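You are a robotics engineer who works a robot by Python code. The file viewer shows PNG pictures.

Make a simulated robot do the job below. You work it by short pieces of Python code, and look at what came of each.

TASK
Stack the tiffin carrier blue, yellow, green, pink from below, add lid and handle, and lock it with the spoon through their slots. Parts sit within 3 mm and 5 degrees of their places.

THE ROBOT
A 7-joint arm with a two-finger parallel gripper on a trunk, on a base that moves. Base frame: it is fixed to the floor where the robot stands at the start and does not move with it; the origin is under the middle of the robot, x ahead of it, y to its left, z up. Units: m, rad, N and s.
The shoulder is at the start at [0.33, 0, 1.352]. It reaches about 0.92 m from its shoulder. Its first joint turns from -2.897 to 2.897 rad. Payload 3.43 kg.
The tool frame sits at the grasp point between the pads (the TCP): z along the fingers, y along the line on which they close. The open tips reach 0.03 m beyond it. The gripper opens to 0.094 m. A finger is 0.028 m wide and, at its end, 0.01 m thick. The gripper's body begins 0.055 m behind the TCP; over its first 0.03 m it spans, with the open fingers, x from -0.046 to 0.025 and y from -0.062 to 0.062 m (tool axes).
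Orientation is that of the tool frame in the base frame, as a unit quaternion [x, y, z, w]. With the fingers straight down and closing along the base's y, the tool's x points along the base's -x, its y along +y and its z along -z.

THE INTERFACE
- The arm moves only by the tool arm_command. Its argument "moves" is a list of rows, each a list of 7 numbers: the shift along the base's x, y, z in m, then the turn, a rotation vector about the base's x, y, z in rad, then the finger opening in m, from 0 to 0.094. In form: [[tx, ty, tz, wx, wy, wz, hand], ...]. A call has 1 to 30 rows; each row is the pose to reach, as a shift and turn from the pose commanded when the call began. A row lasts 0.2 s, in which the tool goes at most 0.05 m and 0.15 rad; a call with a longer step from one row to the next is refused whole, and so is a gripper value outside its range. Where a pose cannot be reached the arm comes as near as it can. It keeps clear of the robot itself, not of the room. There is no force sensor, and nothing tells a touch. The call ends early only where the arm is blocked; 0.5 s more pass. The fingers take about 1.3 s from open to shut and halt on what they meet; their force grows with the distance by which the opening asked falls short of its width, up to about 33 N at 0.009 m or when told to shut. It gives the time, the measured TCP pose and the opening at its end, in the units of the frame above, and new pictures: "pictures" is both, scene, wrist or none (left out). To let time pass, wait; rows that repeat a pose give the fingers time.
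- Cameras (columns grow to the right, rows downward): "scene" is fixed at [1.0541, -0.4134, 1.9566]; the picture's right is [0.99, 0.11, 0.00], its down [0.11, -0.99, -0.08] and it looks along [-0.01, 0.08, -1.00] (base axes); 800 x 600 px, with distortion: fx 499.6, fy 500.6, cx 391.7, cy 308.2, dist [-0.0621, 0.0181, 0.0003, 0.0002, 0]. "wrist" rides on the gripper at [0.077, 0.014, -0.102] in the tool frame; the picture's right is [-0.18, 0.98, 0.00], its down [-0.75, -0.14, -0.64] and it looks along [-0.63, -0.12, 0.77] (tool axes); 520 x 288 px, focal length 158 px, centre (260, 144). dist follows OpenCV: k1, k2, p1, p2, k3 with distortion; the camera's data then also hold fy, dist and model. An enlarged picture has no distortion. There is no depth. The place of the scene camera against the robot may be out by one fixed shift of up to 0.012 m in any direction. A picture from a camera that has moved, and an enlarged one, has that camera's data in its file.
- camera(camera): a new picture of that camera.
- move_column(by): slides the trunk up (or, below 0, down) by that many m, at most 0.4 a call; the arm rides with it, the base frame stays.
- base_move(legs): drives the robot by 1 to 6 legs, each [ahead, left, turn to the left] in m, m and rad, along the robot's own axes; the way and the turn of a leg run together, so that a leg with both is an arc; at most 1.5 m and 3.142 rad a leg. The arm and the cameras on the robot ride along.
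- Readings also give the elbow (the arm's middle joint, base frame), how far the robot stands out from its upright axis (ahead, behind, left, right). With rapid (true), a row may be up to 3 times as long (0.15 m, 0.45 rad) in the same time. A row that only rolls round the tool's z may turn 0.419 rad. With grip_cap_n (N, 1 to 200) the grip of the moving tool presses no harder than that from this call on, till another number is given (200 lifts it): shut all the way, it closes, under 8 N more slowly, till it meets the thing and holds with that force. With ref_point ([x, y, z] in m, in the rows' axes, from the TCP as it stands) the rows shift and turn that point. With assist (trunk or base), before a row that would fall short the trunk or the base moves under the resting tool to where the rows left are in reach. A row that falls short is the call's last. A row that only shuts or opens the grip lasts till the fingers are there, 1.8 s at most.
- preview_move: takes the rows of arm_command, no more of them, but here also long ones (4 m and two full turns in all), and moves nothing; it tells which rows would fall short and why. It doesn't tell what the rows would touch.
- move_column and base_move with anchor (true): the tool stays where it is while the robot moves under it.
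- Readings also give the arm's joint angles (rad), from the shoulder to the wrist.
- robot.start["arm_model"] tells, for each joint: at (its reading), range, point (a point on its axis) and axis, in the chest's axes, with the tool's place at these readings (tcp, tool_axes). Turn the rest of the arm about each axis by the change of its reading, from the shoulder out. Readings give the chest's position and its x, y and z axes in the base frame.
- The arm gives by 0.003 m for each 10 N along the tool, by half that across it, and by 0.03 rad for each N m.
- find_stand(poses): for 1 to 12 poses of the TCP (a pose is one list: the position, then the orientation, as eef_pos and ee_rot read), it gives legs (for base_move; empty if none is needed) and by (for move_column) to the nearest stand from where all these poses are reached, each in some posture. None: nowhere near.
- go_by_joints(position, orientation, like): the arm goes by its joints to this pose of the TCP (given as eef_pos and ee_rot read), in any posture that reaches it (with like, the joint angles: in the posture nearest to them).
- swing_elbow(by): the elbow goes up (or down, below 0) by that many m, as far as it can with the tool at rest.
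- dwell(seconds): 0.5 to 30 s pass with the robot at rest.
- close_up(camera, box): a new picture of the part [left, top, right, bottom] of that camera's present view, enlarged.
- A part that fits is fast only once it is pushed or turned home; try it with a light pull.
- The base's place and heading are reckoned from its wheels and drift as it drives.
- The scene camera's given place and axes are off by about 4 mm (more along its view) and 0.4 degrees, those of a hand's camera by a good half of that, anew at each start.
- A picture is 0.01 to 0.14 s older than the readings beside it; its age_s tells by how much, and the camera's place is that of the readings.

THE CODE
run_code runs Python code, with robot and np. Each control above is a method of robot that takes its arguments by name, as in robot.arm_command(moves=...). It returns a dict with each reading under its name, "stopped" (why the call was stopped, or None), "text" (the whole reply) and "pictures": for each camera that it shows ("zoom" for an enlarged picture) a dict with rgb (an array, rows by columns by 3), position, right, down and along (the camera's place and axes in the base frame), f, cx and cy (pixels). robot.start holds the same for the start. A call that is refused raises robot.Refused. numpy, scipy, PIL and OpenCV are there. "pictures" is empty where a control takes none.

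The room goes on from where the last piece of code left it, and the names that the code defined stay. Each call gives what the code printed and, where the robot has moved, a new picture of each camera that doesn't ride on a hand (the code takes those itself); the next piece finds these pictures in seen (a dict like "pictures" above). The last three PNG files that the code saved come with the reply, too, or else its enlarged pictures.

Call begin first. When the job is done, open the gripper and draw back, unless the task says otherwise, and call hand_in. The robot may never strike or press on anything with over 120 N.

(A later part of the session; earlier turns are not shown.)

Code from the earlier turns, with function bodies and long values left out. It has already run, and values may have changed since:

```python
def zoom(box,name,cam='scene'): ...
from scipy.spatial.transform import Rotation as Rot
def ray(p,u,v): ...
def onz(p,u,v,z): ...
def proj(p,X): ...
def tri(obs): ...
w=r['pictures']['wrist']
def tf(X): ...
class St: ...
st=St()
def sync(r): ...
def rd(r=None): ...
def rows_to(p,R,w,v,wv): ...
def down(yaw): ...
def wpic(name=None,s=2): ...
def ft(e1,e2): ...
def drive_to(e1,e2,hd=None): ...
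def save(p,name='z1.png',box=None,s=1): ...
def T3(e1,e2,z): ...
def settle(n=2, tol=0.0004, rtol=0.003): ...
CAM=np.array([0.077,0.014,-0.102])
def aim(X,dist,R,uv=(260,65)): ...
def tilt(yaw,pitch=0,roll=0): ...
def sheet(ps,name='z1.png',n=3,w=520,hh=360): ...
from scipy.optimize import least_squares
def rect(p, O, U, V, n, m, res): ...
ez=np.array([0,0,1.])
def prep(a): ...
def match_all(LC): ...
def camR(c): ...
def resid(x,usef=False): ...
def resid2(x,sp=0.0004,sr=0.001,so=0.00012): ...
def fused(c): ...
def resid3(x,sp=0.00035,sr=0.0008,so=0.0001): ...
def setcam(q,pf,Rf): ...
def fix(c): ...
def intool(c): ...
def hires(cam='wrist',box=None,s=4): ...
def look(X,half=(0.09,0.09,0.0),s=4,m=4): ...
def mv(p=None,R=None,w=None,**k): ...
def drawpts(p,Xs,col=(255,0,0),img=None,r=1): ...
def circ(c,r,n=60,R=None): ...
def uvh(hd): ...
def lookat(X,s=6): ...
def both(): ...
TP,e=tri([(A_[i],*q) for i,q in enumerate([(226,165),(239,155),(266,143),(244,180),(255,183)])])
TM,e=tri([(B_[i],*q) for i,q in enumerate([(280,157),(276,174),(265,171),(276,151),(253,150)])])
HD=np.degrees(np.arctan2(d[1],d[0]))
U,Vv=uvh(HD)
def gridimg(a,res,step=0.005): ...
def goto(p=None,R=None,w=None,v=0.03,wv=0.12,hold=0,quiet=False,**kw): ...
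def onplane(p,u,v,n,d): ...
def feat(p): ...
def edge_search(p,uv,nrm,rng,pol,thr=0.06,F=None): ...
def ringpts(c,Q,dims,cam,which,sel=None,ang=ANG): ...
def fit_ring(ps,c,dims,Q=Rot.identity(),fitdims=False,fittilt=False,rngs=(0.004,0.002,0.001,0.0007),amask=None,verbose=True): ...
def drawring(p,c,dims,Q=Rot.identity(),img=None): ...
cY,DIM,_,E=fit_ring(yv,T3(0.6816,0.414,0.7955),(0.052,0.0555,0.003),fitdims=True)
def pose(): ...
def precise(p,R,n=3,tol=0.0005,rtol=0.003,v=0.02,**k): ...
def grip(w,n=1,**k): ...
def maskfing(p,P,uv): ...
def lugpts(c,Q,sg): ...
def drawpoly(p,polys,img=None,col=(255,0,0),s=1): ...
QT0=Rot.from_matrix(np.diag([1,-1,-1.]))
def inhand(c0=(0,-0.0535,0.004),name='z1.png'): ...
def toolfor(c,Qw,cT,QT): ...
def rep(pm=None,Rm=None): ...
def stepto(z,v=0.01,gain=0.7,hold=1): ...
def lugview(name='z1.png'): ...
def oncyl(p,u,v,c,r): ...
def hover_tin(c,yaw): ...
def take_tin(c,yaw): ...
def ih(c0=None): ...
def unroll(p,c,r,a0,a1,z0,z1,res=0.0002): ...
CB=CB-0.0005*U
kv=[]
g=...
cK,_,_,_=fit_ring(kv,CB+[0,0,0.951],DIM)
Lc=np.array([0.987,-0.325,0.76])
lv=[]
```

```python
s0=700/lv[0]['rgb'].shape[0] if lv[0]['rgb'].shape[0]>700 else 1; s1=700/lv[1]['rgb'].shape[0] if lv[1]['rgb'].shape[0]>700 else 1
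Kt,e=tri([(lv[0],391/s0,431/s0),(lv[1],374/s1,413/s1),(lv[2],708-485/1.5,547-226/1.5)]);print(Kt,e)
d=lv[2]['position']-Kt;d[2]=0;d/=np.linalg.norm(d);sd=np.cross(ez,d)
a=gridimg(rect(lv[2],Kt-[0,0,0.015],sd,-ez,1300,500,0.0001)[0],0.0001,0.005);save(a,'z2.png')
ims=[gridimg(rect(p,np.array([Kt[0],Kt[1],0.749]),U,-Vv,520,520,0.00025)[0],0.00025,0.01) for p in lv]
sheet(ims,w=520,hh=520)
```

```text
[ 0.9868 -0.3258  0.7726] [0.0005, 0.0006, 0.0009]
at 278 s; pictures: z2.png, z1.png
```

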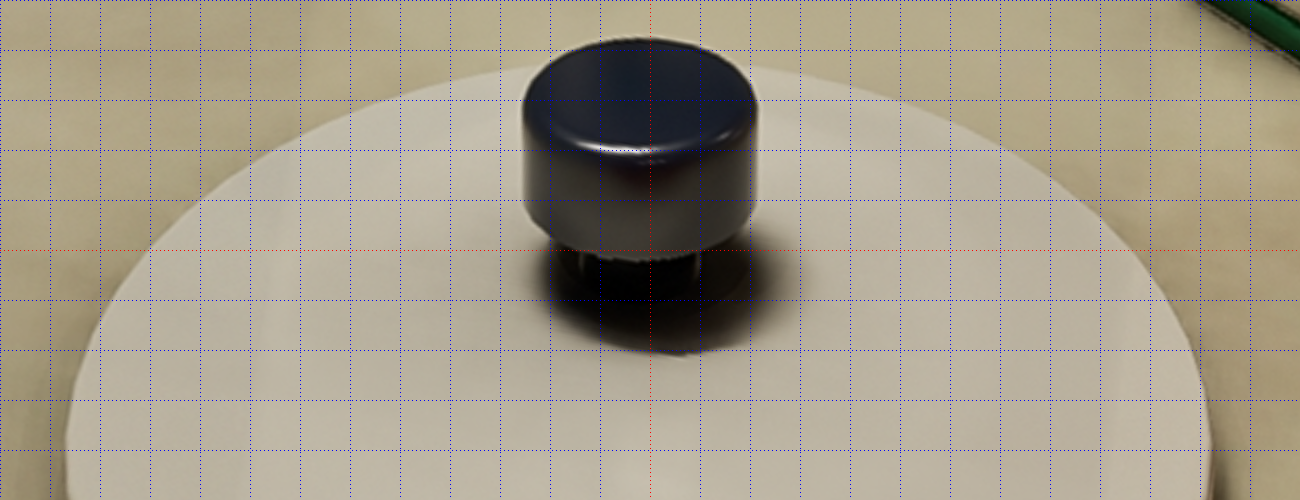

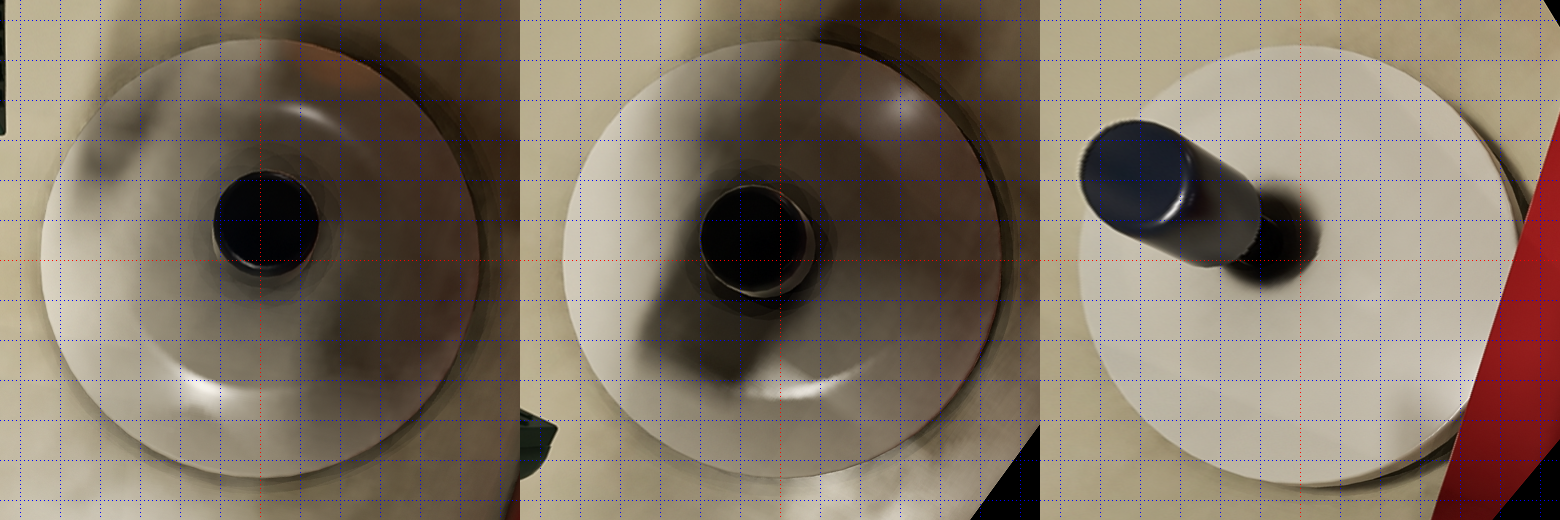

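```python
Lc=np.array([0.987,-0.3255,0])
mv(Lc+[0.02,0,0.88],down(120))
mv(Lc+[0,0,0.84]+st.off,down(86),w=0.045,hold=4)
precise(Lc+[0,0,0.81],down(86),n=1)
precise(Lc+[0,0,0.788],down(86),n=2,v=0.008)
def fit_circle(p,c,r,Q=Rot.identity(),fitz=False,fittilt=False,amask=None,rngs=(0.003,0.0015,0.0008),verbose=True):
    c=np.array(c,float)
    for rg in rngs:
        P,rad,sel=ringpts(c,Q,(r,r,0),p['position'],1);tg=np.cross(Q.apply([0,0,1.]),rad)
        uv=proj(p,P);t=proj(p,P+tg*1e-4)-uv;t/=np.linalg.norm(t,axis=1)[:,None];n=np.c_[t[:,1],-t[:,0]]
        dep=(P-p['position'])@p['along']
        q,ok=edge_search(p,uv,n,max(2.5,rg*p['f']/dep.mean()),0,thr=0.025)
        if amask is not None: ok&=amask(p,P,uv)
        up=Q.apply([0,0,1.]);B=np.array([Q.apply([1,0,0.]),Q.apply([0,1,0.]),up*fitz])
        def rs(x):
            QQ=Rot.from_rotvec(Q.apply([x[3],x[4],0])*fittilt)*Q
            return np.r_[(((proj(p,ringpts(c+x[:3]@B,QQ,(r,r,0),None,1,sel)[0])-q)*n).sum(1)*dep/p['f'])[ok]*1000,x*0.01]
        s=least_squares(rs,np.zeros(5),loss='cauchy',f_scale=max(0.12,rg*150),x_scale=0.001);x=s.x
        c=c+x[:3]@B;Q=Rot.from_rotvec(Q.apply([x[3],x[4],0])*fittilt)*Q
    if verbose: print('circle',c,Q.apply([0,0,1.]),ok.sum(),np.median(np.abs(s.fun)).round(3))
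    return c,Q
def mlid(p,P,uv):
    Pt=p['tR'].inv().apply(P-p['tp']); return (Pt[:,0]>-0.01)
def lidhand(c0=(0,0,0.039),name='z1.png'):
    g=intool(hires(box=[180,35,340,170],s=4))
    c,Q=fit_circle(g,c0,0.055,QT0,fitz=True,amask=mlid)
    c2,Q2=fit_circle(g,c,0.055,QT0,fitz=True,fittilt=True,amask=mlid)
    save(drawpts(g,circ(c,0.055),r=1),name);return g,c
g,c=lidhand(name='z2.png')
grip(0.0,3);st.last=robot.dwell(seconds=1.0)
g,c=lidhand()
```

```text
at [ 1.0073 -0.3244  0.8809] err [0.3 1.1 0.9] rot err [-1.5  5.5 -7.2] w 0.0935
at [ 0.9874 -0.3246  0.8391] err [ 0.6  2.2 -0.1] rot err [-1.1  9.9 -2.3] w 0.0453
precise [ 0.9864 -0.3253  0.8099] err mm [-0.6  0.2 -0.1] mrad [-1.2 -0.2  0.2] it 1 w 0.0453
precise [ 0.987  -0.3264  0.7873] err mm [-0.  -0.9 -0.7] mrad [ 7.6  0.9 -0.4] it 2 w 0.0453
circle [0.0003 0.0008 0.0395] [ 0.  0. -1.] 67 0.114
circle [0.0002 0.0008 0.0393] [ 0.0307  0.0013 -0.9995] 67 0.045
width 0.0224 None [0.9881, -0.3254, 0.788]
circle [0.0004 0.0001 0.0397] [ 0.  0. -1.] 67 0.101
circle [0.0003 0.0001 0.0394] [ 0.03    0.0017 -0.9995] 67 0.043
at 289 s; pictures: scene, z2.png, z1.png
```

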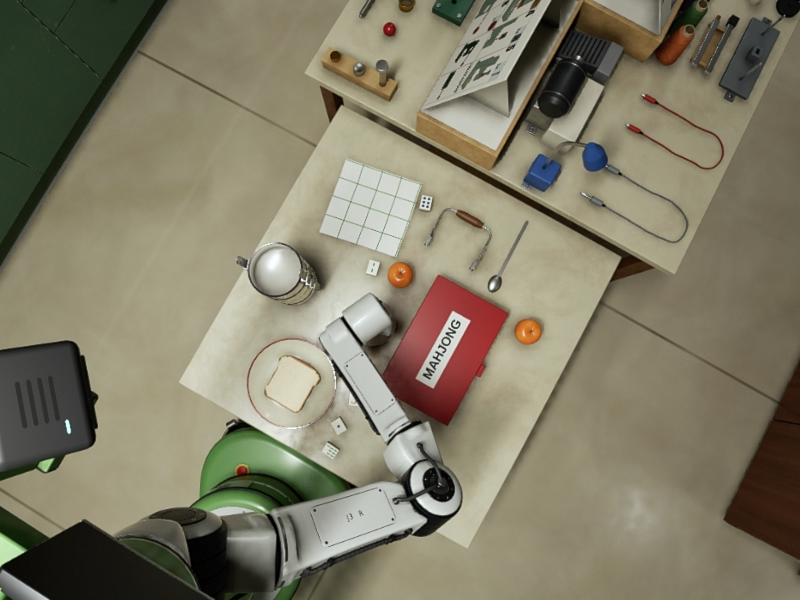

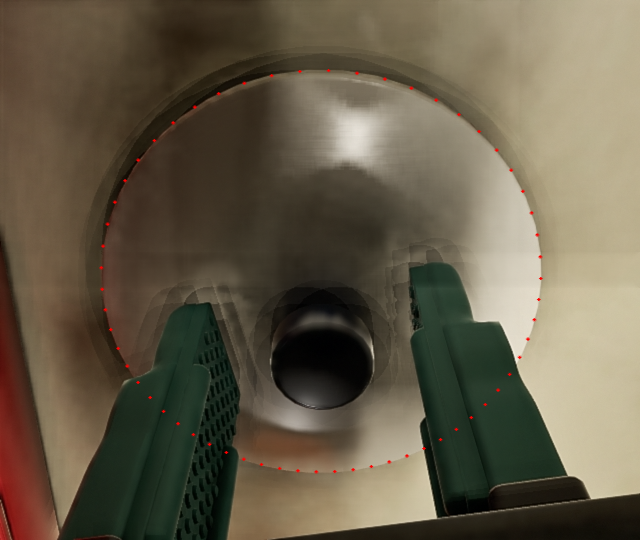

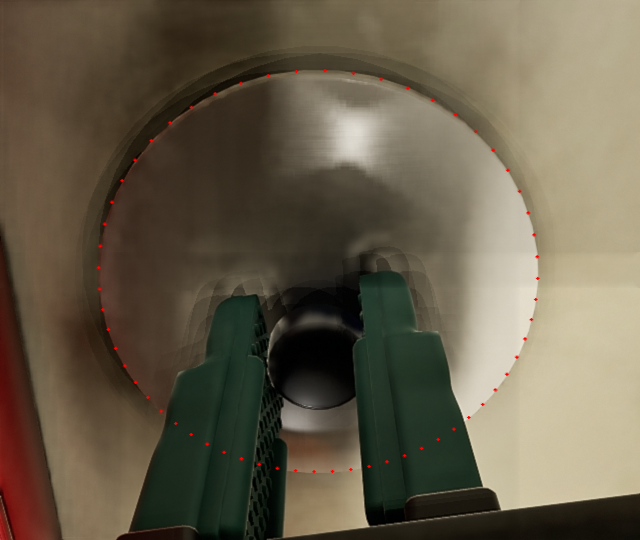

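```python
mv(st.p+[0,0,0.005],v=0.004); mv(st.p+[0,0,0.01],v=0.005)
g,c=lidhand(name='z2.png')
mv([1.0,-0.32,0.90],v=0.02)
mv([0.98,-0.29,1.08],v=0.025)
CK=np.array([0.7871,-0.2537,0])
mv(CK+[0,0,1.08]+st.off,down(86),v=0.02)
g,cL=lidhand(name='z2.png')
cL=np.array([cL[0],cL[1],0.0395])
def lidstep(z,gain=0.4,hold=1):
    R=down(86);p=CK+[0,0,z]-R.apply([cL[0],cL[1],0])
    goto(p+st.off,Rot.from_rotvec(st.roff)*R,v=0.01,hold=hold,quiet=True)
    pm,Rm=pose();c=pm+Rm.apply(cL);d=c-CK
    print('tcp z %.4f'%pm[2],'lid off (u,v)',round(d@U*1000,1),round(d@Vv*1000,1),'tilt',(Rm.apply([0,0,-1])[:2]*1000).round(1))
    st.roff=st.roff+gain*(R*Rm.inv()).as_rotvec(); st.off=st.off+gain*(p-pm)
for z in(1.07,1.06,1.045,1.03,1.018,1.008): lidstep(z)
g=hires(box=[160,30,360,170],s=4)
c,_,_,E=fit_ring([g],CK+[0,0,0.951],DIM,amask=lambda p,P,uv:(P-CK)@Vv<-0.03,rngs=(0.001,0.0007))
save(drawring(g,CK+[0,0,0.951],DIM))
```

```text
at [ 0.9881 -0.3268  0.793 ] err [1.1 0.3 0.3] rot err [ 2.9  7.  -5.2] w 0.0224
at [ 0.9884 -0.3278  0.8039] err [ 1.4 -0.7  1.2] rot err [ 2.8  7.  -2.4] w 0.0224
circle [0.0005 0.0002 0.04  ] [ 0.  0. -1.] 64 0.074
circle [0.0003 0.0001 0.0395] [ 0.0363  0.0033 -0.9993] 66 0.046
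at [ 1.0019 -0.3205  0.9009] err [ 1.9 -0.5  0.9] rot err [ 2.8  7.  -2.4] w 0.0224
at [ 0.9807 -0.2892  1.0821] err [0.7 0.8 2.1] rot err [ 2.8  7.  -2.4] w 0.0224
at [ 0.7887 -0.2535  1.0821] err [1.6 1.8 2.4] rot err [ 3.1  8.4 -2.3] w 0.0224
circle [0.0005 0.0002 0.0397] [ 0.  0. -1.] 66 0.109
circle [0.0003 0.0002 0.0395] [ 0.0269  0.0032 -0.9996] 63 0.048
tcp z 1.0711 lid off (u,v) 0.8 -0.8 tilt [ 0.2 -5.9]
tcp z 1.0602 lid off (u,v) -0.5 1.1 tilt [ 0.6 -5.3]
tcp z 1.0450 lid off (u,v) 0.3 -1.8 tilt [ 0.8 -5.1]
tcp z 1.0306 lid off (u,v) -0.9 0.6 tilt [0.8 3.9]
tcp z 1.0173 lid off (u,v) 0.7 1.0 tilt [0.1 3.9]
tcp z 1.0085 lid off (u,v) -0.5 -0.9 tilt [-0.5 -1.5]
ring [ 0.7863 -0.2539  0.9549] [0.0528 0.0555 0.0021] tilt [0. 0. 1.] n 34 med 0.036
at 302 s; pictures: scene, z2.png, z1.png
```

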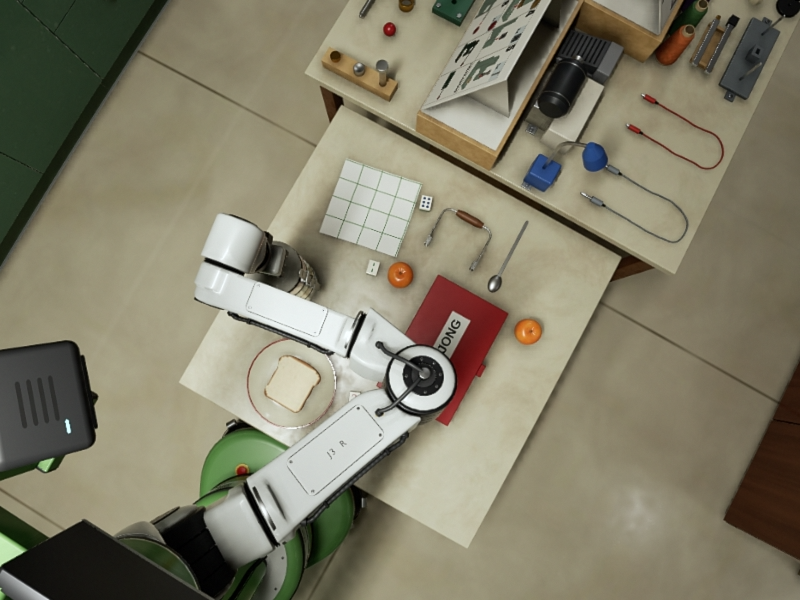

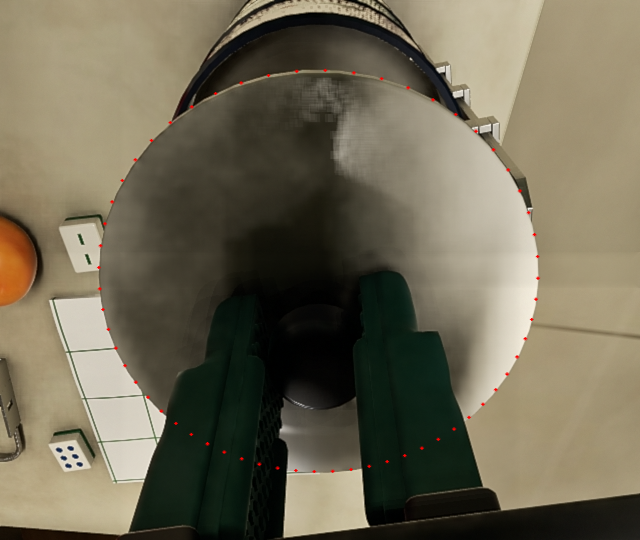

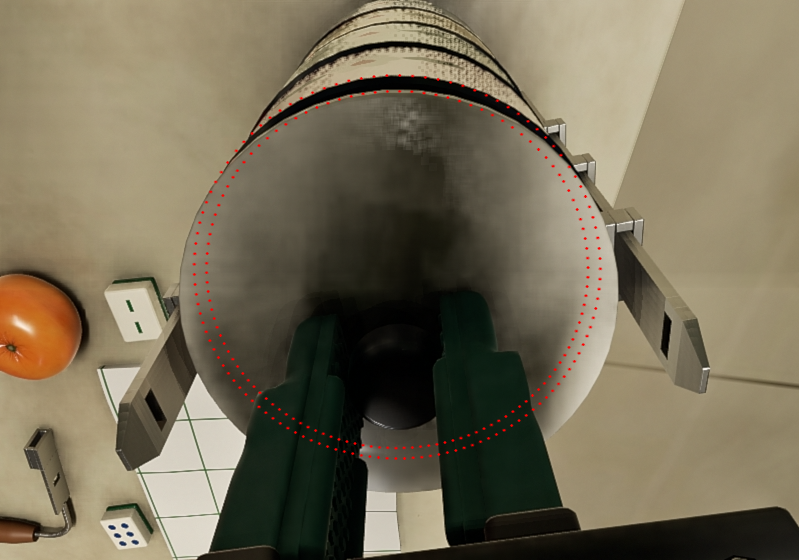

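```python
for z in(1.002,0.999): lidstep(z,gain=0.2,hold=2)
for z in(0.9965,0.9945,0.9925): lidstep(z,gain=0.0,hold=2)
g,c=lidhand()
```

```text
tcp z 1.0014 lid off (u,v) 0.5 -1.1 tilt [ 0.2 -0.9]
tcp z 0.9985 lid off (u,v) 0.3 -0.7 tilt [-0.3 -0.2]
tcp z 0.9965 lid off (u,v) -0.2 0.1 tilt [0.5 0. ]
tcp z 0.9957 lid off (u,v) 0.4 -1.6 tilt [ 0.5 -2.9]
tcp z 0.9957 lid off (u,v) 0.4 -1.5 tilt [ 0.5 -2.3]
circle [0.0011 0.0006 0.0408] [ 0.  0. -1.] 61 0.119
circle [0.001  0.0006 0.0401] [ 0.0382  0.0322 -0.9987] 67 0.058
at 306 s; pictures: scene, z1.png
```

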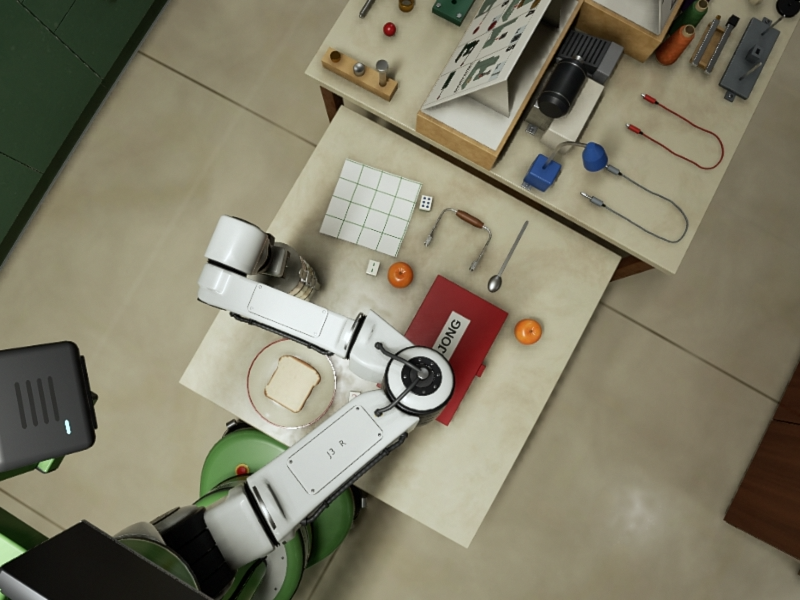

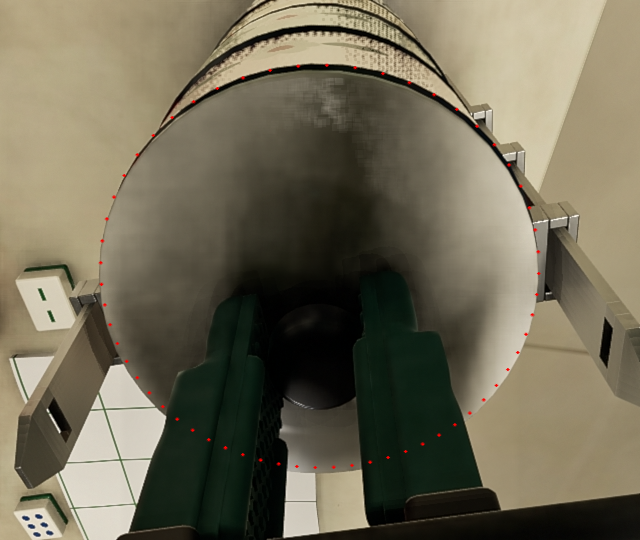

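```python
lidstep(0.995,gain=0.0,hold=2)
grip(0.045,2)
mv([st.p[0],st.p[1],1.07],v=0.015)
mv([0.96,-0.29,1.07],down(130),w=0.094)
R=tilt(150,-65);X=CK+[0,0,0.96];p=aim(X,0.25,R,(260,75));print(p,tf(p),p+R.apply(CAM),p+R.apply([0,0,-0.205]))
mv(p+[0.05,-0.02,0.02],R);mv(p,R);print(st.last['elbow'],st.last['joint angles'])
sv3=look(X,half=(0.06,0.06,0.055),s=6)
a=unroll(sv3,CK,0.055,-100,20,0.88,0.98)
sheet([np.rot90(sv3['rgb'],2),a],n=2,w=780,hh=700)
```

```text
tcp z 0.9957 lid off (u,v) 0.4 -1.5 tilt [ 0.  -1.3]
width 0.0452 None [0.7885, -0.2523, 0.9934]
at [ 0.788  -0.253   1.0712] err [0.8 0.9 1.2] rot err [ 2.8  6.6 -0.2] w 0.0452
at [ 0.9601 -0.2884  1.0706] err [0.1 1.6 0.6] rot err [-4.7  8.8  0.9] w 0.0937
[ 0.8929 -0.3137  1.0259] [0.2243 0.3541] [ 0.9941 -0.3883  0.9992] [ 1.0538 -0.4066  1.1125]
at [ 0.9436 -0.3329  1.0469] err [0.7 0.8 1. ] rot err [-1.7  7.6 -1.6] w 0.0937
at [ 0.8926 -0.3117  1.0259] err [-0.3  2.  -0. ] rot err [-4.5  3.7 -0.7] w 0.0937
[1.1043, -0.7453, 1.1153] [1.569, 0.937, -1.892, 2.288, 1.702, -0.923, -0.888]
at 315 s; pictures: scene, z1.png
```

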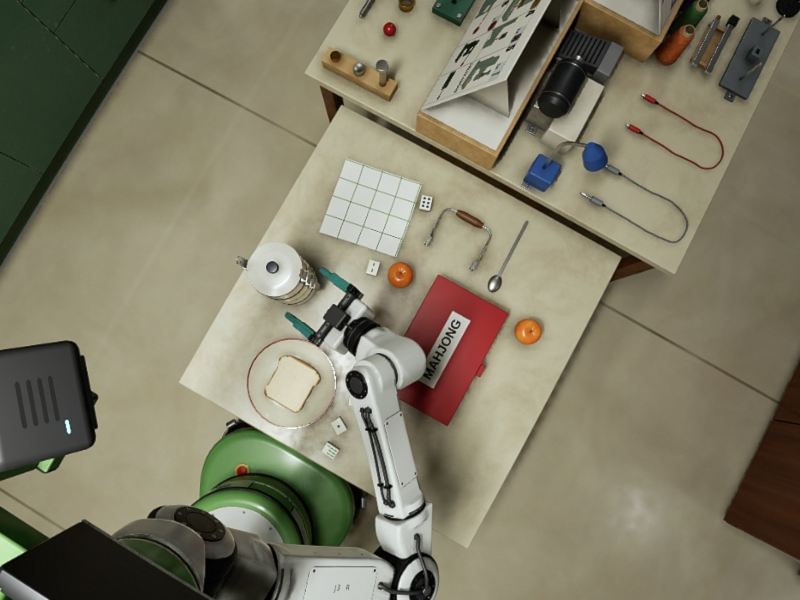

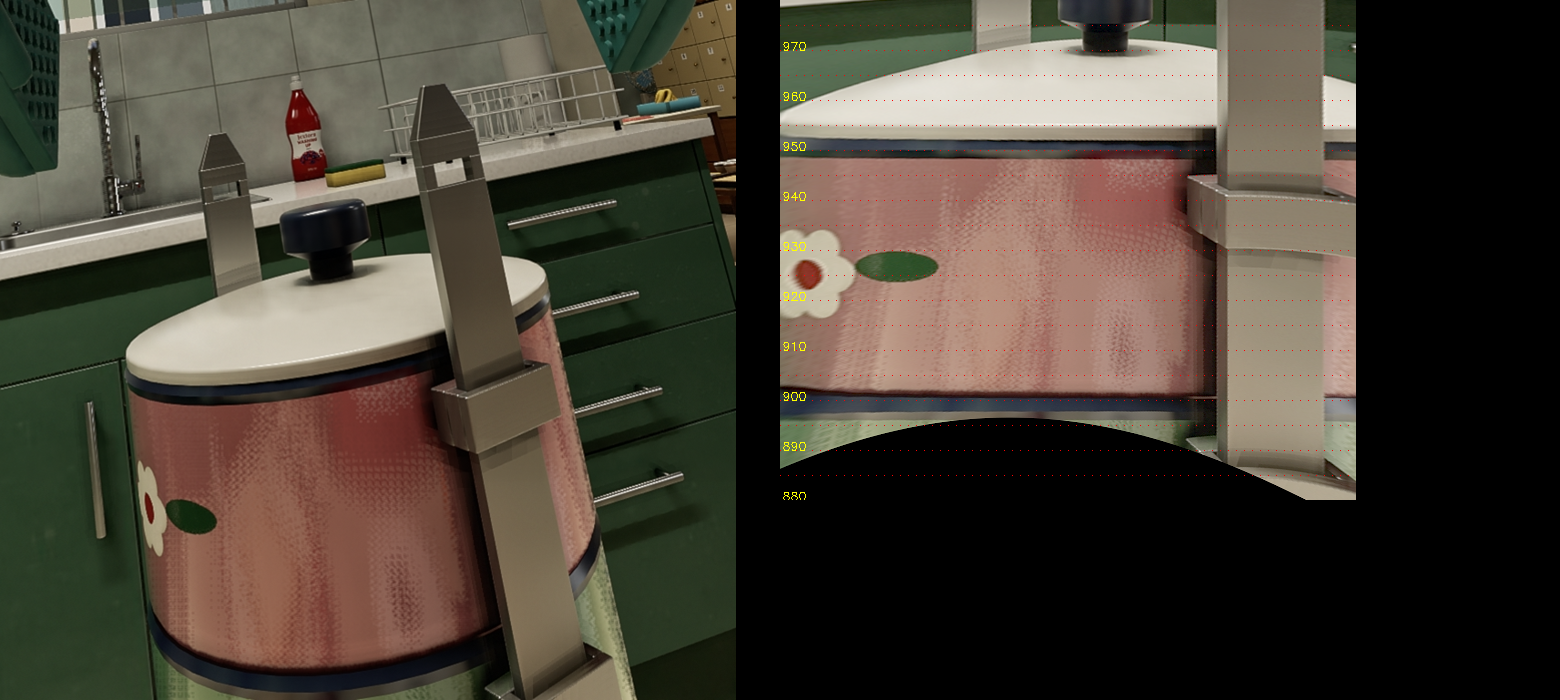

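```python
for u,v in[(242.8,85.6),(276.6,92.5),(283.5,94)]: print('floor thing',tf(onz(w,u,v,0.02)))
mv([1.02,-0.33,1.05],R)
mv([1.10,-0.30,1.02],down(67))
r=drive_to(0.38,-0.33)
r=drive_to(0.38,-0.275)
st.off[:]=0;st.roff[:]=0
print(r['text'])
h5=hires(s=3);save(h5)
```

```text
floor thing [0.2542 0.0918]
floor thing [0.2511 0.3571]
floor thing [0.2511 0.4134]
at [ 1.0209 -0.3281  1.052 ] err [0.9 1.9 2. ] rot err [-5.1  3.9  2. ] w 0.0937
at [ 1.1016 -0.2983  1.0208] err [1.6 1.7 0.8] rot err [-1.6  6.1 -0. ] w 0.0937
None [0.7732, -1.0016, 1.177] [ 0.383  -0.3259] [1.1761, -0.3283, 1.0206] [0.829, 0.45, 0.331, 0.393]
None [0.7867, -0.9546, 1.181] [ 0.377  -0.2773] [1.193, -0.2835, 1.0212] [0.829, 0.45, 0.332, 0.393]
clock: 323.0
eef_pos: [1.193, -0.2835, 1.0212]
ee_rot: [-0.552, 0.834, 0.001, -0.003]
width: 0.0937
joint angles: [1.164, 1.435, -1.829, 2.073, 1.33, -1.41, 0.951]
elbow: [1.2764, -0.6121, 1.2877]
trunk travel left (down, up): [-0.542, 0.068]
robot x, y, heading: [0.7867, -0.9546, 1.181]
stands out: [0.829, 0.45, 0.332, 0.393]
chest position: [0.9126, -0.6522, 1.3461]
chest axes: [[0.383, 0.9237, -0.0001], [-0.9237, 0.383, 0.0001], [0.0001, 0.0001, 1.0]]
at 323 s; pictures: scene, z1.png
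```

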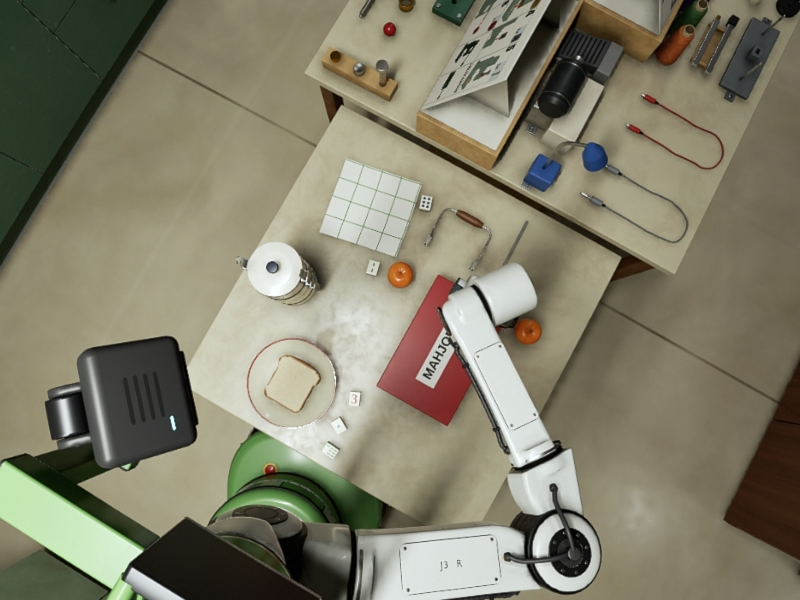

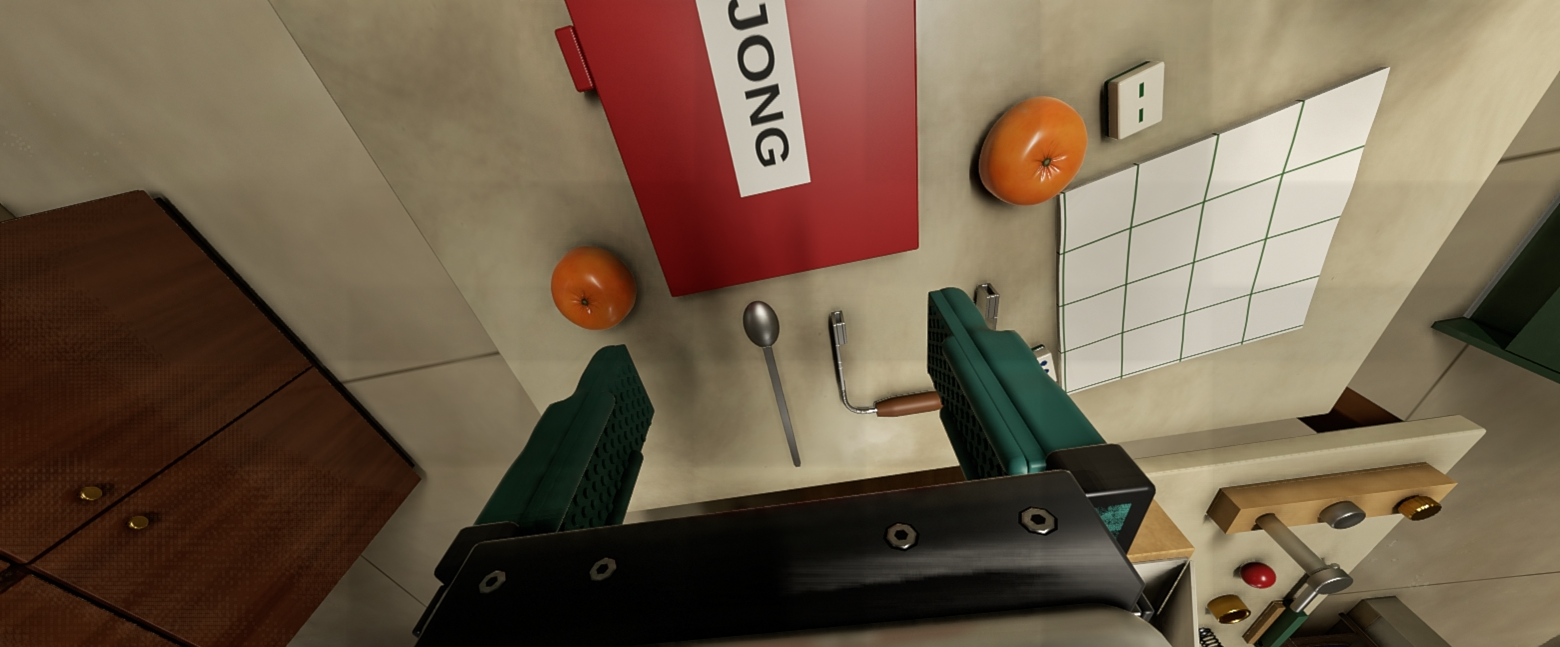

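```python
for u,v in[(908,404),(837,315),(987,290),(761,324),(797,465)]: X=onz(h5,u,v,0.75);print(X,tf(X))
r=robot.move_column(by=-0.17,anchor=True);sync(r);print(r['text'])
Hc=onz(h5,915,355,0.75);print(Hc)
hv=[]
for yaw,pi,dist,uv in[(67,0,0.21,(260,80)),(157,0,0.21,(260,80)),(67,-35,0.24,(260,75))]:
    R=tilt(yaw,pi);p=aim(Hc,dist,R,uv);print(p,tf(p),p+R.apply(CAM));mv(p,R);print(st.last['elbow'],st.last['joint angles'])
    hv.append(look(Hc,half=(0.085,0.085,0.01),s=5))
save(hv[0],'z1.png');save(hv[1],'z2.png');save(hv[2],'z3.png')
```

```text
[ 1.1937 -0.0507  0.75  ] [0.3985 0.7137]
[ 1.2059 -0.1717  0.75  ] [0.457  0.6071]
[ 1.0918 -0.1226  0.75  ] [0.3328 0.6077]
[ 1.2648 -0.2008  0.75  ] [0.5226 0.6034]
[ 1.3283 -0.0415  0.75  ] [0.5188 0.7748]
clock: 326.3
eef_pos: [1.193, -0.2837, 1.0217]
ee_rot: [-0.552, 0.834, 0.001, -0.003]
width: 0.0937
joint angles: [1.18, 1.67, -1.491, 2.124, 1.702, -1.583, 0.956]
elbow: [1.2808, -0.6172, 1.2181]
trunk travel left (down, up): [-0.372, 0.238]
robot x, y, heading: [0.7866, -0.9549, 1.181]
stands out: [0.829, 0.45, 0.332, 0.4]
chest position: [0.9118, -0.6515, 1.1764]
chest axes: [[0.3831, 0.9237, -0.0002], [-0.9237, 0.3831, 0.0001], [0.0001, 0.0001, 1.0]]
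[ 1.166  -0.0983  0.75  ]
[ 1.1733 -0.0861  0.848 ] [0.3936 0.6732] [ 1.1303 -0.1516  0.95  ]
at [ 1.1718 -0.0844  0.8471] err [-1.5  1.7 -0.9] rot err [ 2.8 -0.6 -0. ] w 0.0937
[1.1989, -0.4221, 1.1144] [0.607, 1.41, -1.714, 1.361, 1.44, -1.396, 0.785]
[ 1.1539 -0.0909  0.848 ] [0.3776 0.6611] [ 1.2193 -0.1339  0.95  ]
at [ 1.1534 -0.0899  0.8471] err [-0.5  1.  -0.9] rot err [-1.6  2.4 -3.2] w 0.0937
[1.2021, -0.4236, 1.1246] [0.607, 1.454, -1.768, 1.428, 1.485, -1.36, -0.721]
[ 1.1421 -0.1583  0.8616] [0.393  0.5945] [ 1.0817 -0.2647  0.901 ]
at [ 1.1408 -0.1588  0.8612] err [-1.3 -0.5 -0.4] rot err [ 1.9  1.2 -0.9] w 0.0937
[1.2258, -0.5793, 0.9868] [1.065, 1.051, -1.775, 2.077, 0.485, -1.354, 1.087]
at 335 s; pictures: scene, z1.png, z2.png, z3.png
```

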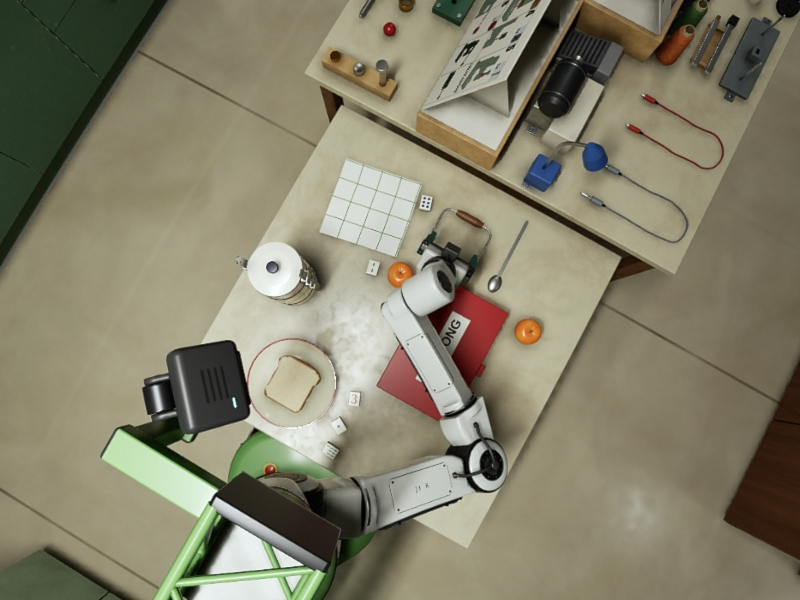

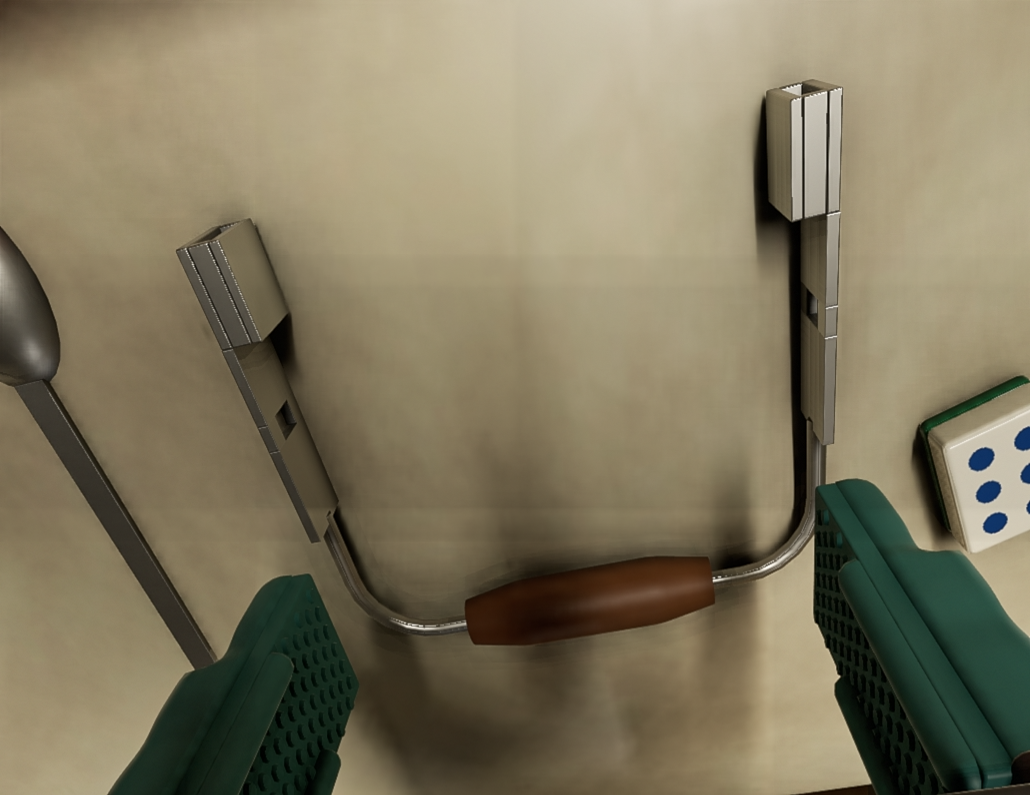

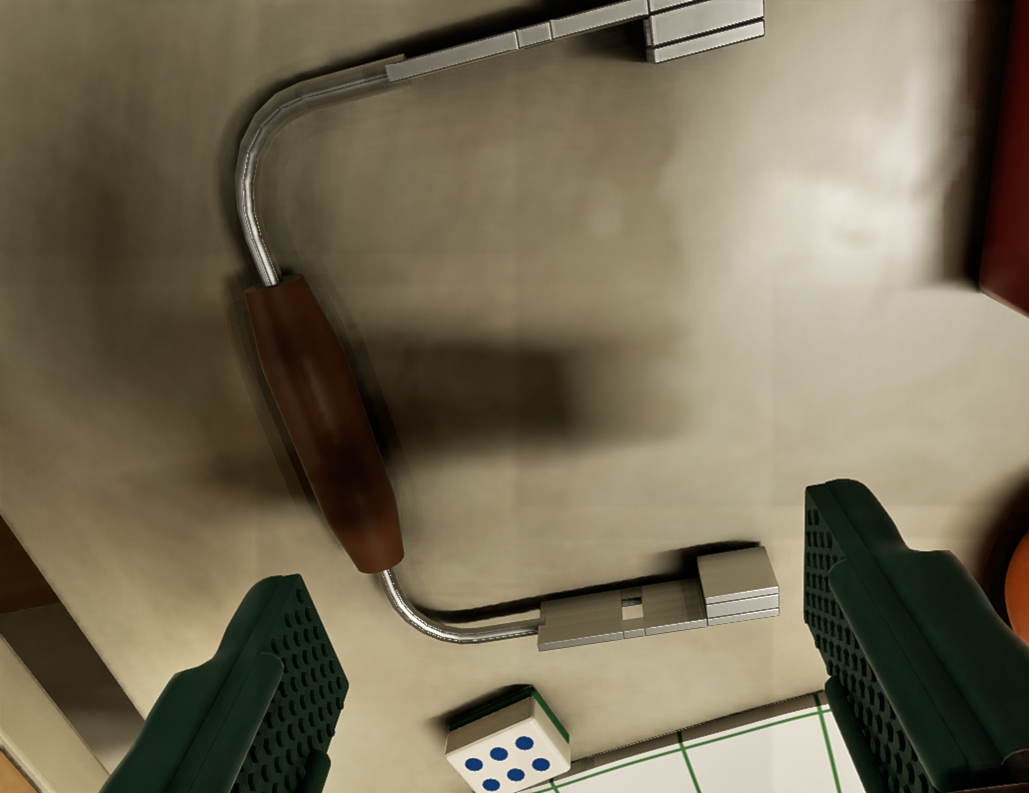

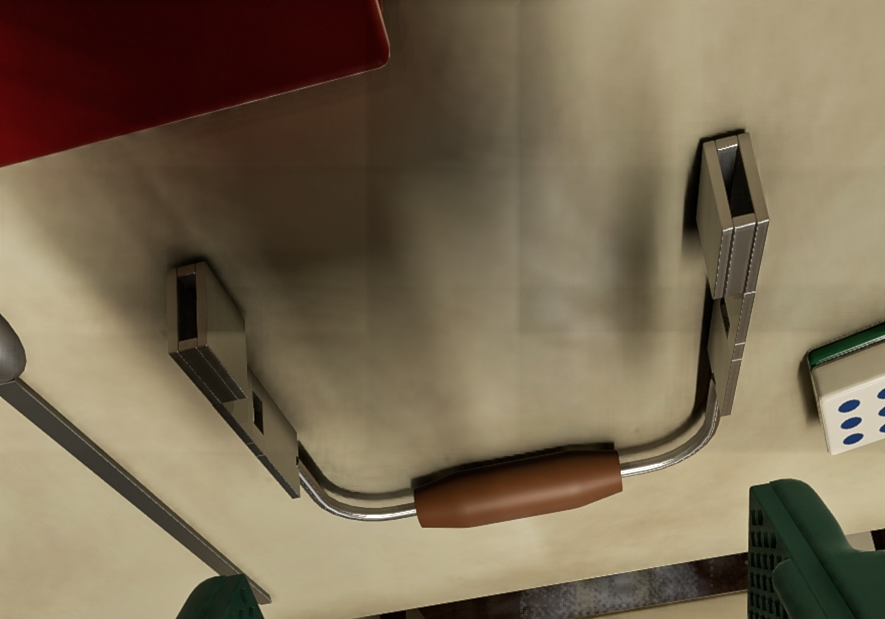

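```python
K={}
for n,o in dict(Pin=[(211,238),(764,36),(207,345)],Pup=[(259,342),(654,62),(245,398)],Ptop=[(313,542),(387,66),(293,497)],Pout=[(177,250),None,(168,353)],
   Mout=[(843,89),(779,614),(769,220)],Min=[(791,100),(778,588),(722,230)],Mup=[(791,221),(706,599),(715,298)],Mtop=[(834,443),(539,650),(731,414)],
   GP=[(467,622),(274,285),(417,508)],GM=[(713,579),(383,567),(620,471)]).items():
    K[n],e=tri([(p,*q) for p,q in zip(hv,o) if q]);print(n,K[n],e)
d=(K['Pin']-K['Min'])+(K['Ptop']-K['Mtop'])+(K['Pup']-K['Mup']);hH=np.degrees(np.arctan2(d[1],d[0]));print(hH)
uH,vH=uvh(hH);O=(K['Pin']+K['Min'])/2
for n in K: q=K[n]-O;print(n,np.round([q@uH*1000,q@vH*1000,K[n][2]*1000],1))
a=gridimg(rect(hv[0],O+0.05*vH,uH,-vH,1500,1200,0.0001)[0],0.0001,0.005);save(a)
ims=[gridimg(rect(hv[1],O-0.0645*uH+0.05*vH-[0,0,0.011],vH,-ez,1200,330,0.0001)[0],0.0001,0.005),gridimg(rect(hv[0],O+0.0645*uH+0.05*vH-[0,0,0.011],vH,-ez,1200,330,0.0001)[0],0.0001,0.005)]
sheet(ims,'z2.png',n=1,w=1200,hh=330)
```

```text
Pin [ 1.2025 -0.1682  0.7645] [0.0009, 0.0004, 0.0006]
Pup [ 1.2103 -0.1497  0.7634] [0.0001, 0.0002, 0.0001]
Ptop [ 1.237  -0.1079  0.7611] [0.0001, 0.0003, 0.0001]
Pout [ 1.2108 -0.1715  0.7641] [0.0001, 0.0001]
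Mout [ 1.0867 -0.1205  0.7638] [0.0001, 0.0004, 0.0002]
Min [ 1.0953 -0.1241  0.7641] [0.0002, 0.0003, 0.0001]
Mup [ 1.1026 -0.1059  0.7633] [0.0004, 0.0001, 0.0002]
Mtop [ 1.1124 -0.0567  0.7611] [0.0001, 0.0003, 0.0003]
GP [ 1.2238 -0.0596  0.7489] [0.0007, 0.0008, 0.0003]
GM [ 1.1556 -0.0321  0.7494] [0.0003, 0.0009, 0.0006]
-22.276847937596383
Pin [ 58.   -0.1 764.5]
Pup [ 58.2  20.  763.4]
Ptop [ 67.   68.8 761.1]
Pout [ 66.9   0.  764.1]
Mout [-67.3   0.2 763.8]
Min [-58.    0.1 764.1]
Mup [-58.1  19.7 763.3]
Mtop [-67.6  68.9 761.1]
GP [ 36.6 108.4 748.9]
GM [-37.  108.1 749.4]
at 335 s; pictures: z1.png, z2.png
```

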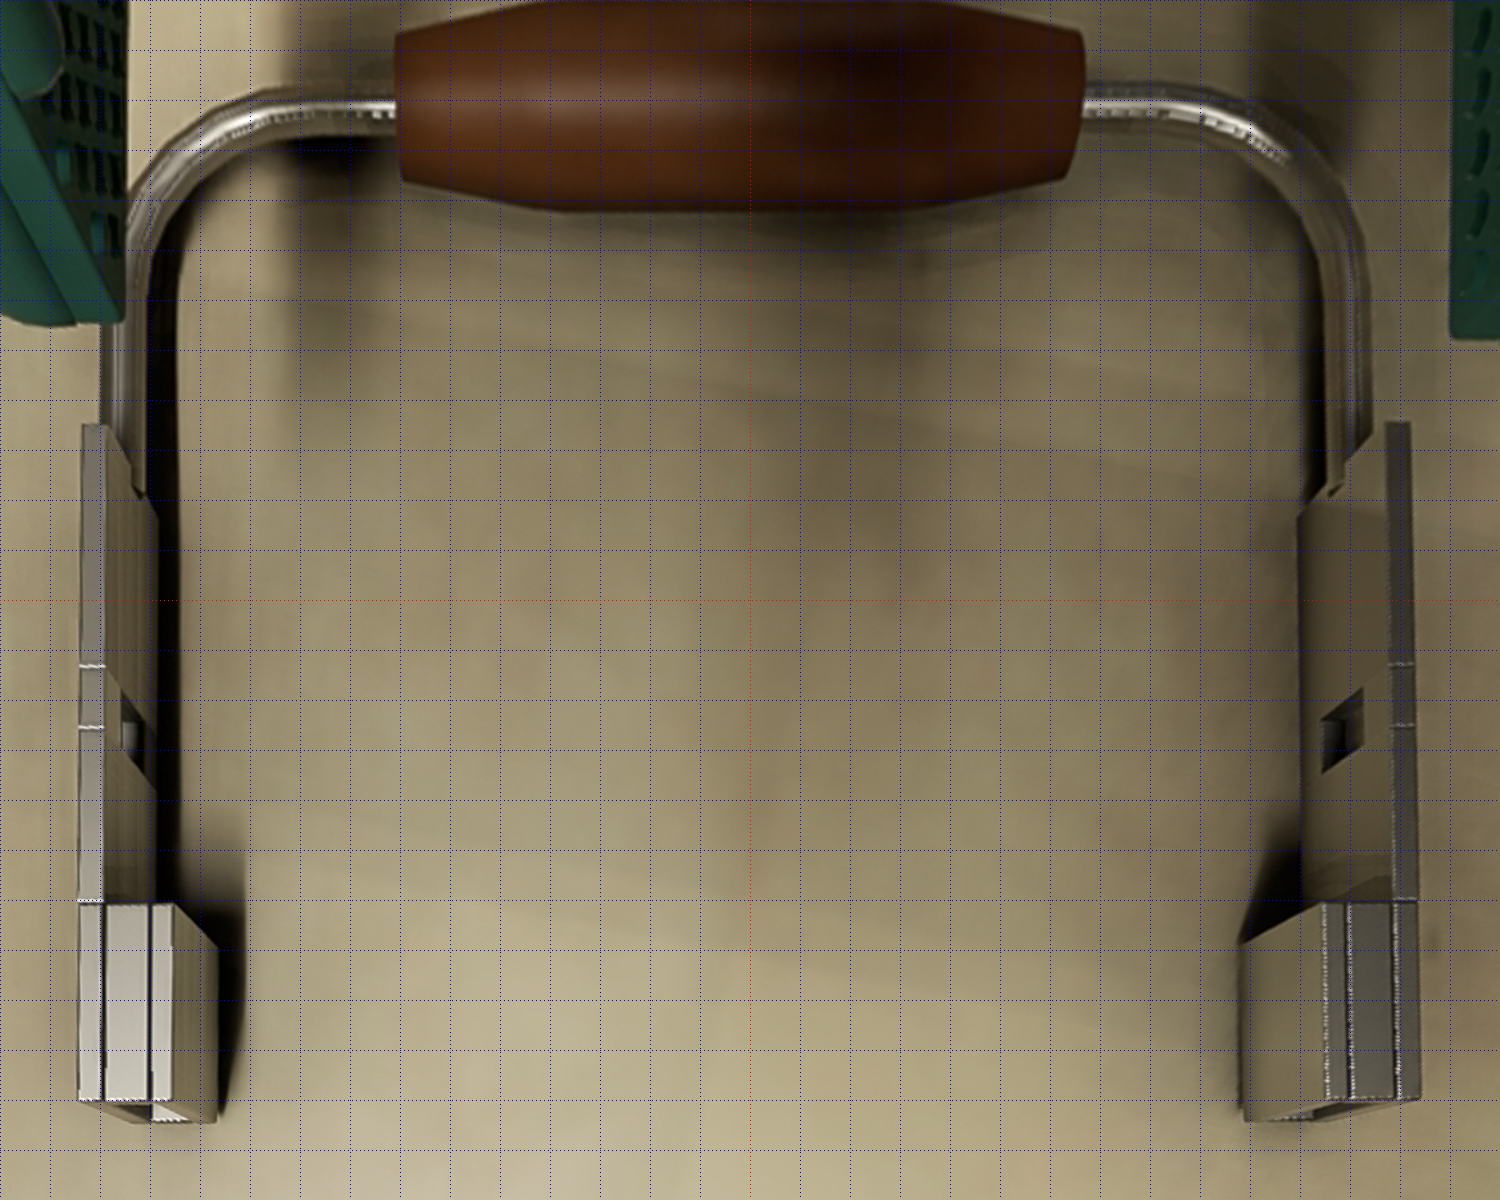

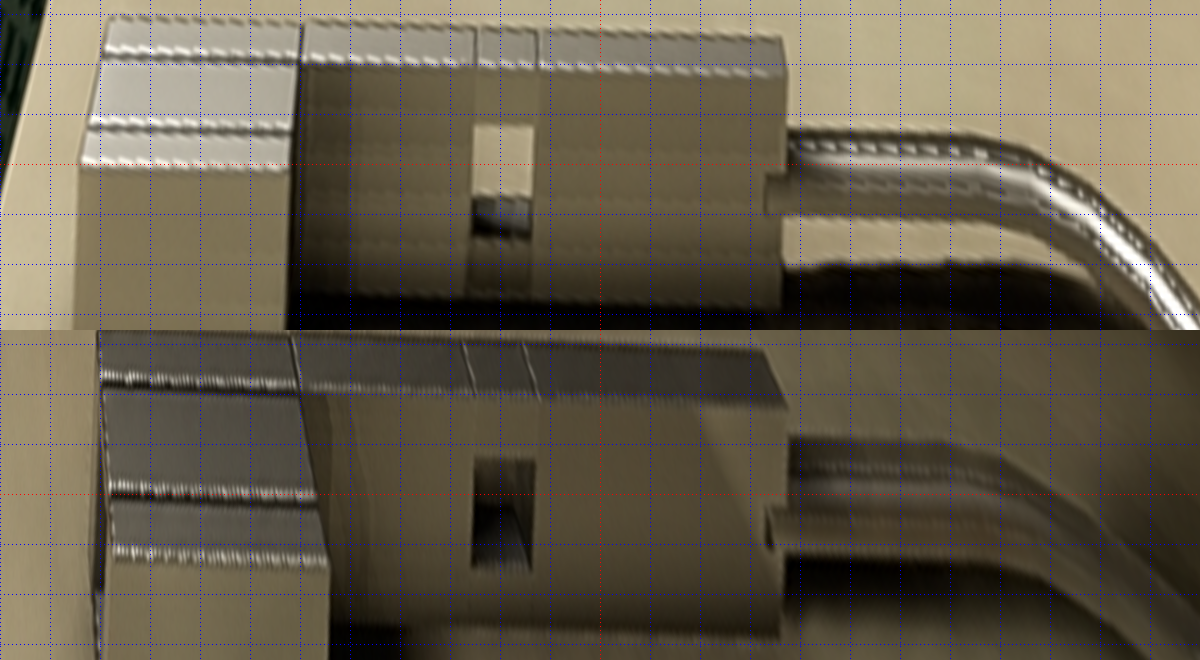

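```python
def horiz(hd):
    u,v=uvh(hd); return Rot.from_matrix(np.array([-u,ez,v]).T)
Rh=horiz(HD)
poses=[[*map(float,CK-0.021*Vv+[0,0,z]),*map(float,Rh.as_quat())] for z in(1.053,1.13)]
print(robot.find_stand(poses=poses)['text'])
mv([1.12,-0.18,1.0],down(86))
r=robot.move_column(by=0.17,anchor=True);sync(r)
mv([1.0,-0.22,1.075],down(86))
mv(CK+[0,0,1.075],down(86));print(st.last['joint angles'])
tv=[];both();g=look(CK+[0,0,0.97],half=(0.07,0.06,0.03),s=4)
save(drawpts(g,[TP,TM],r=2))
sheet([drawpts(tv[0][0],[TP],r=2),drawpts(tv[0][1],[TM],r=2)],'z2.png',n=2,w=520,hh=288)
```

```text
legs: []
by: 0.0
at [ 1.1202 -0.1791  1.0007] err [0.2 0.9 0.7] rot err [1.5 1.4 0.5] w 0.0937
at [ 1.0012 -0.2203  1.0762] err [ 1.2 -0.3  1.2] rot err [ 4.2 -1.6  0.5] w 0.0937
at [ 0.7858 -0.2546  1.077 ] err [-1.3 -0.9  2. ] rot err [ 1.4 -1.5 -0.9] w 0.0937
[0.307, 1.311, -1.627, 2.285, 1.333, -1.7, 1.646]
at 344 s; pictures: scene, z1.png, z2.png
```

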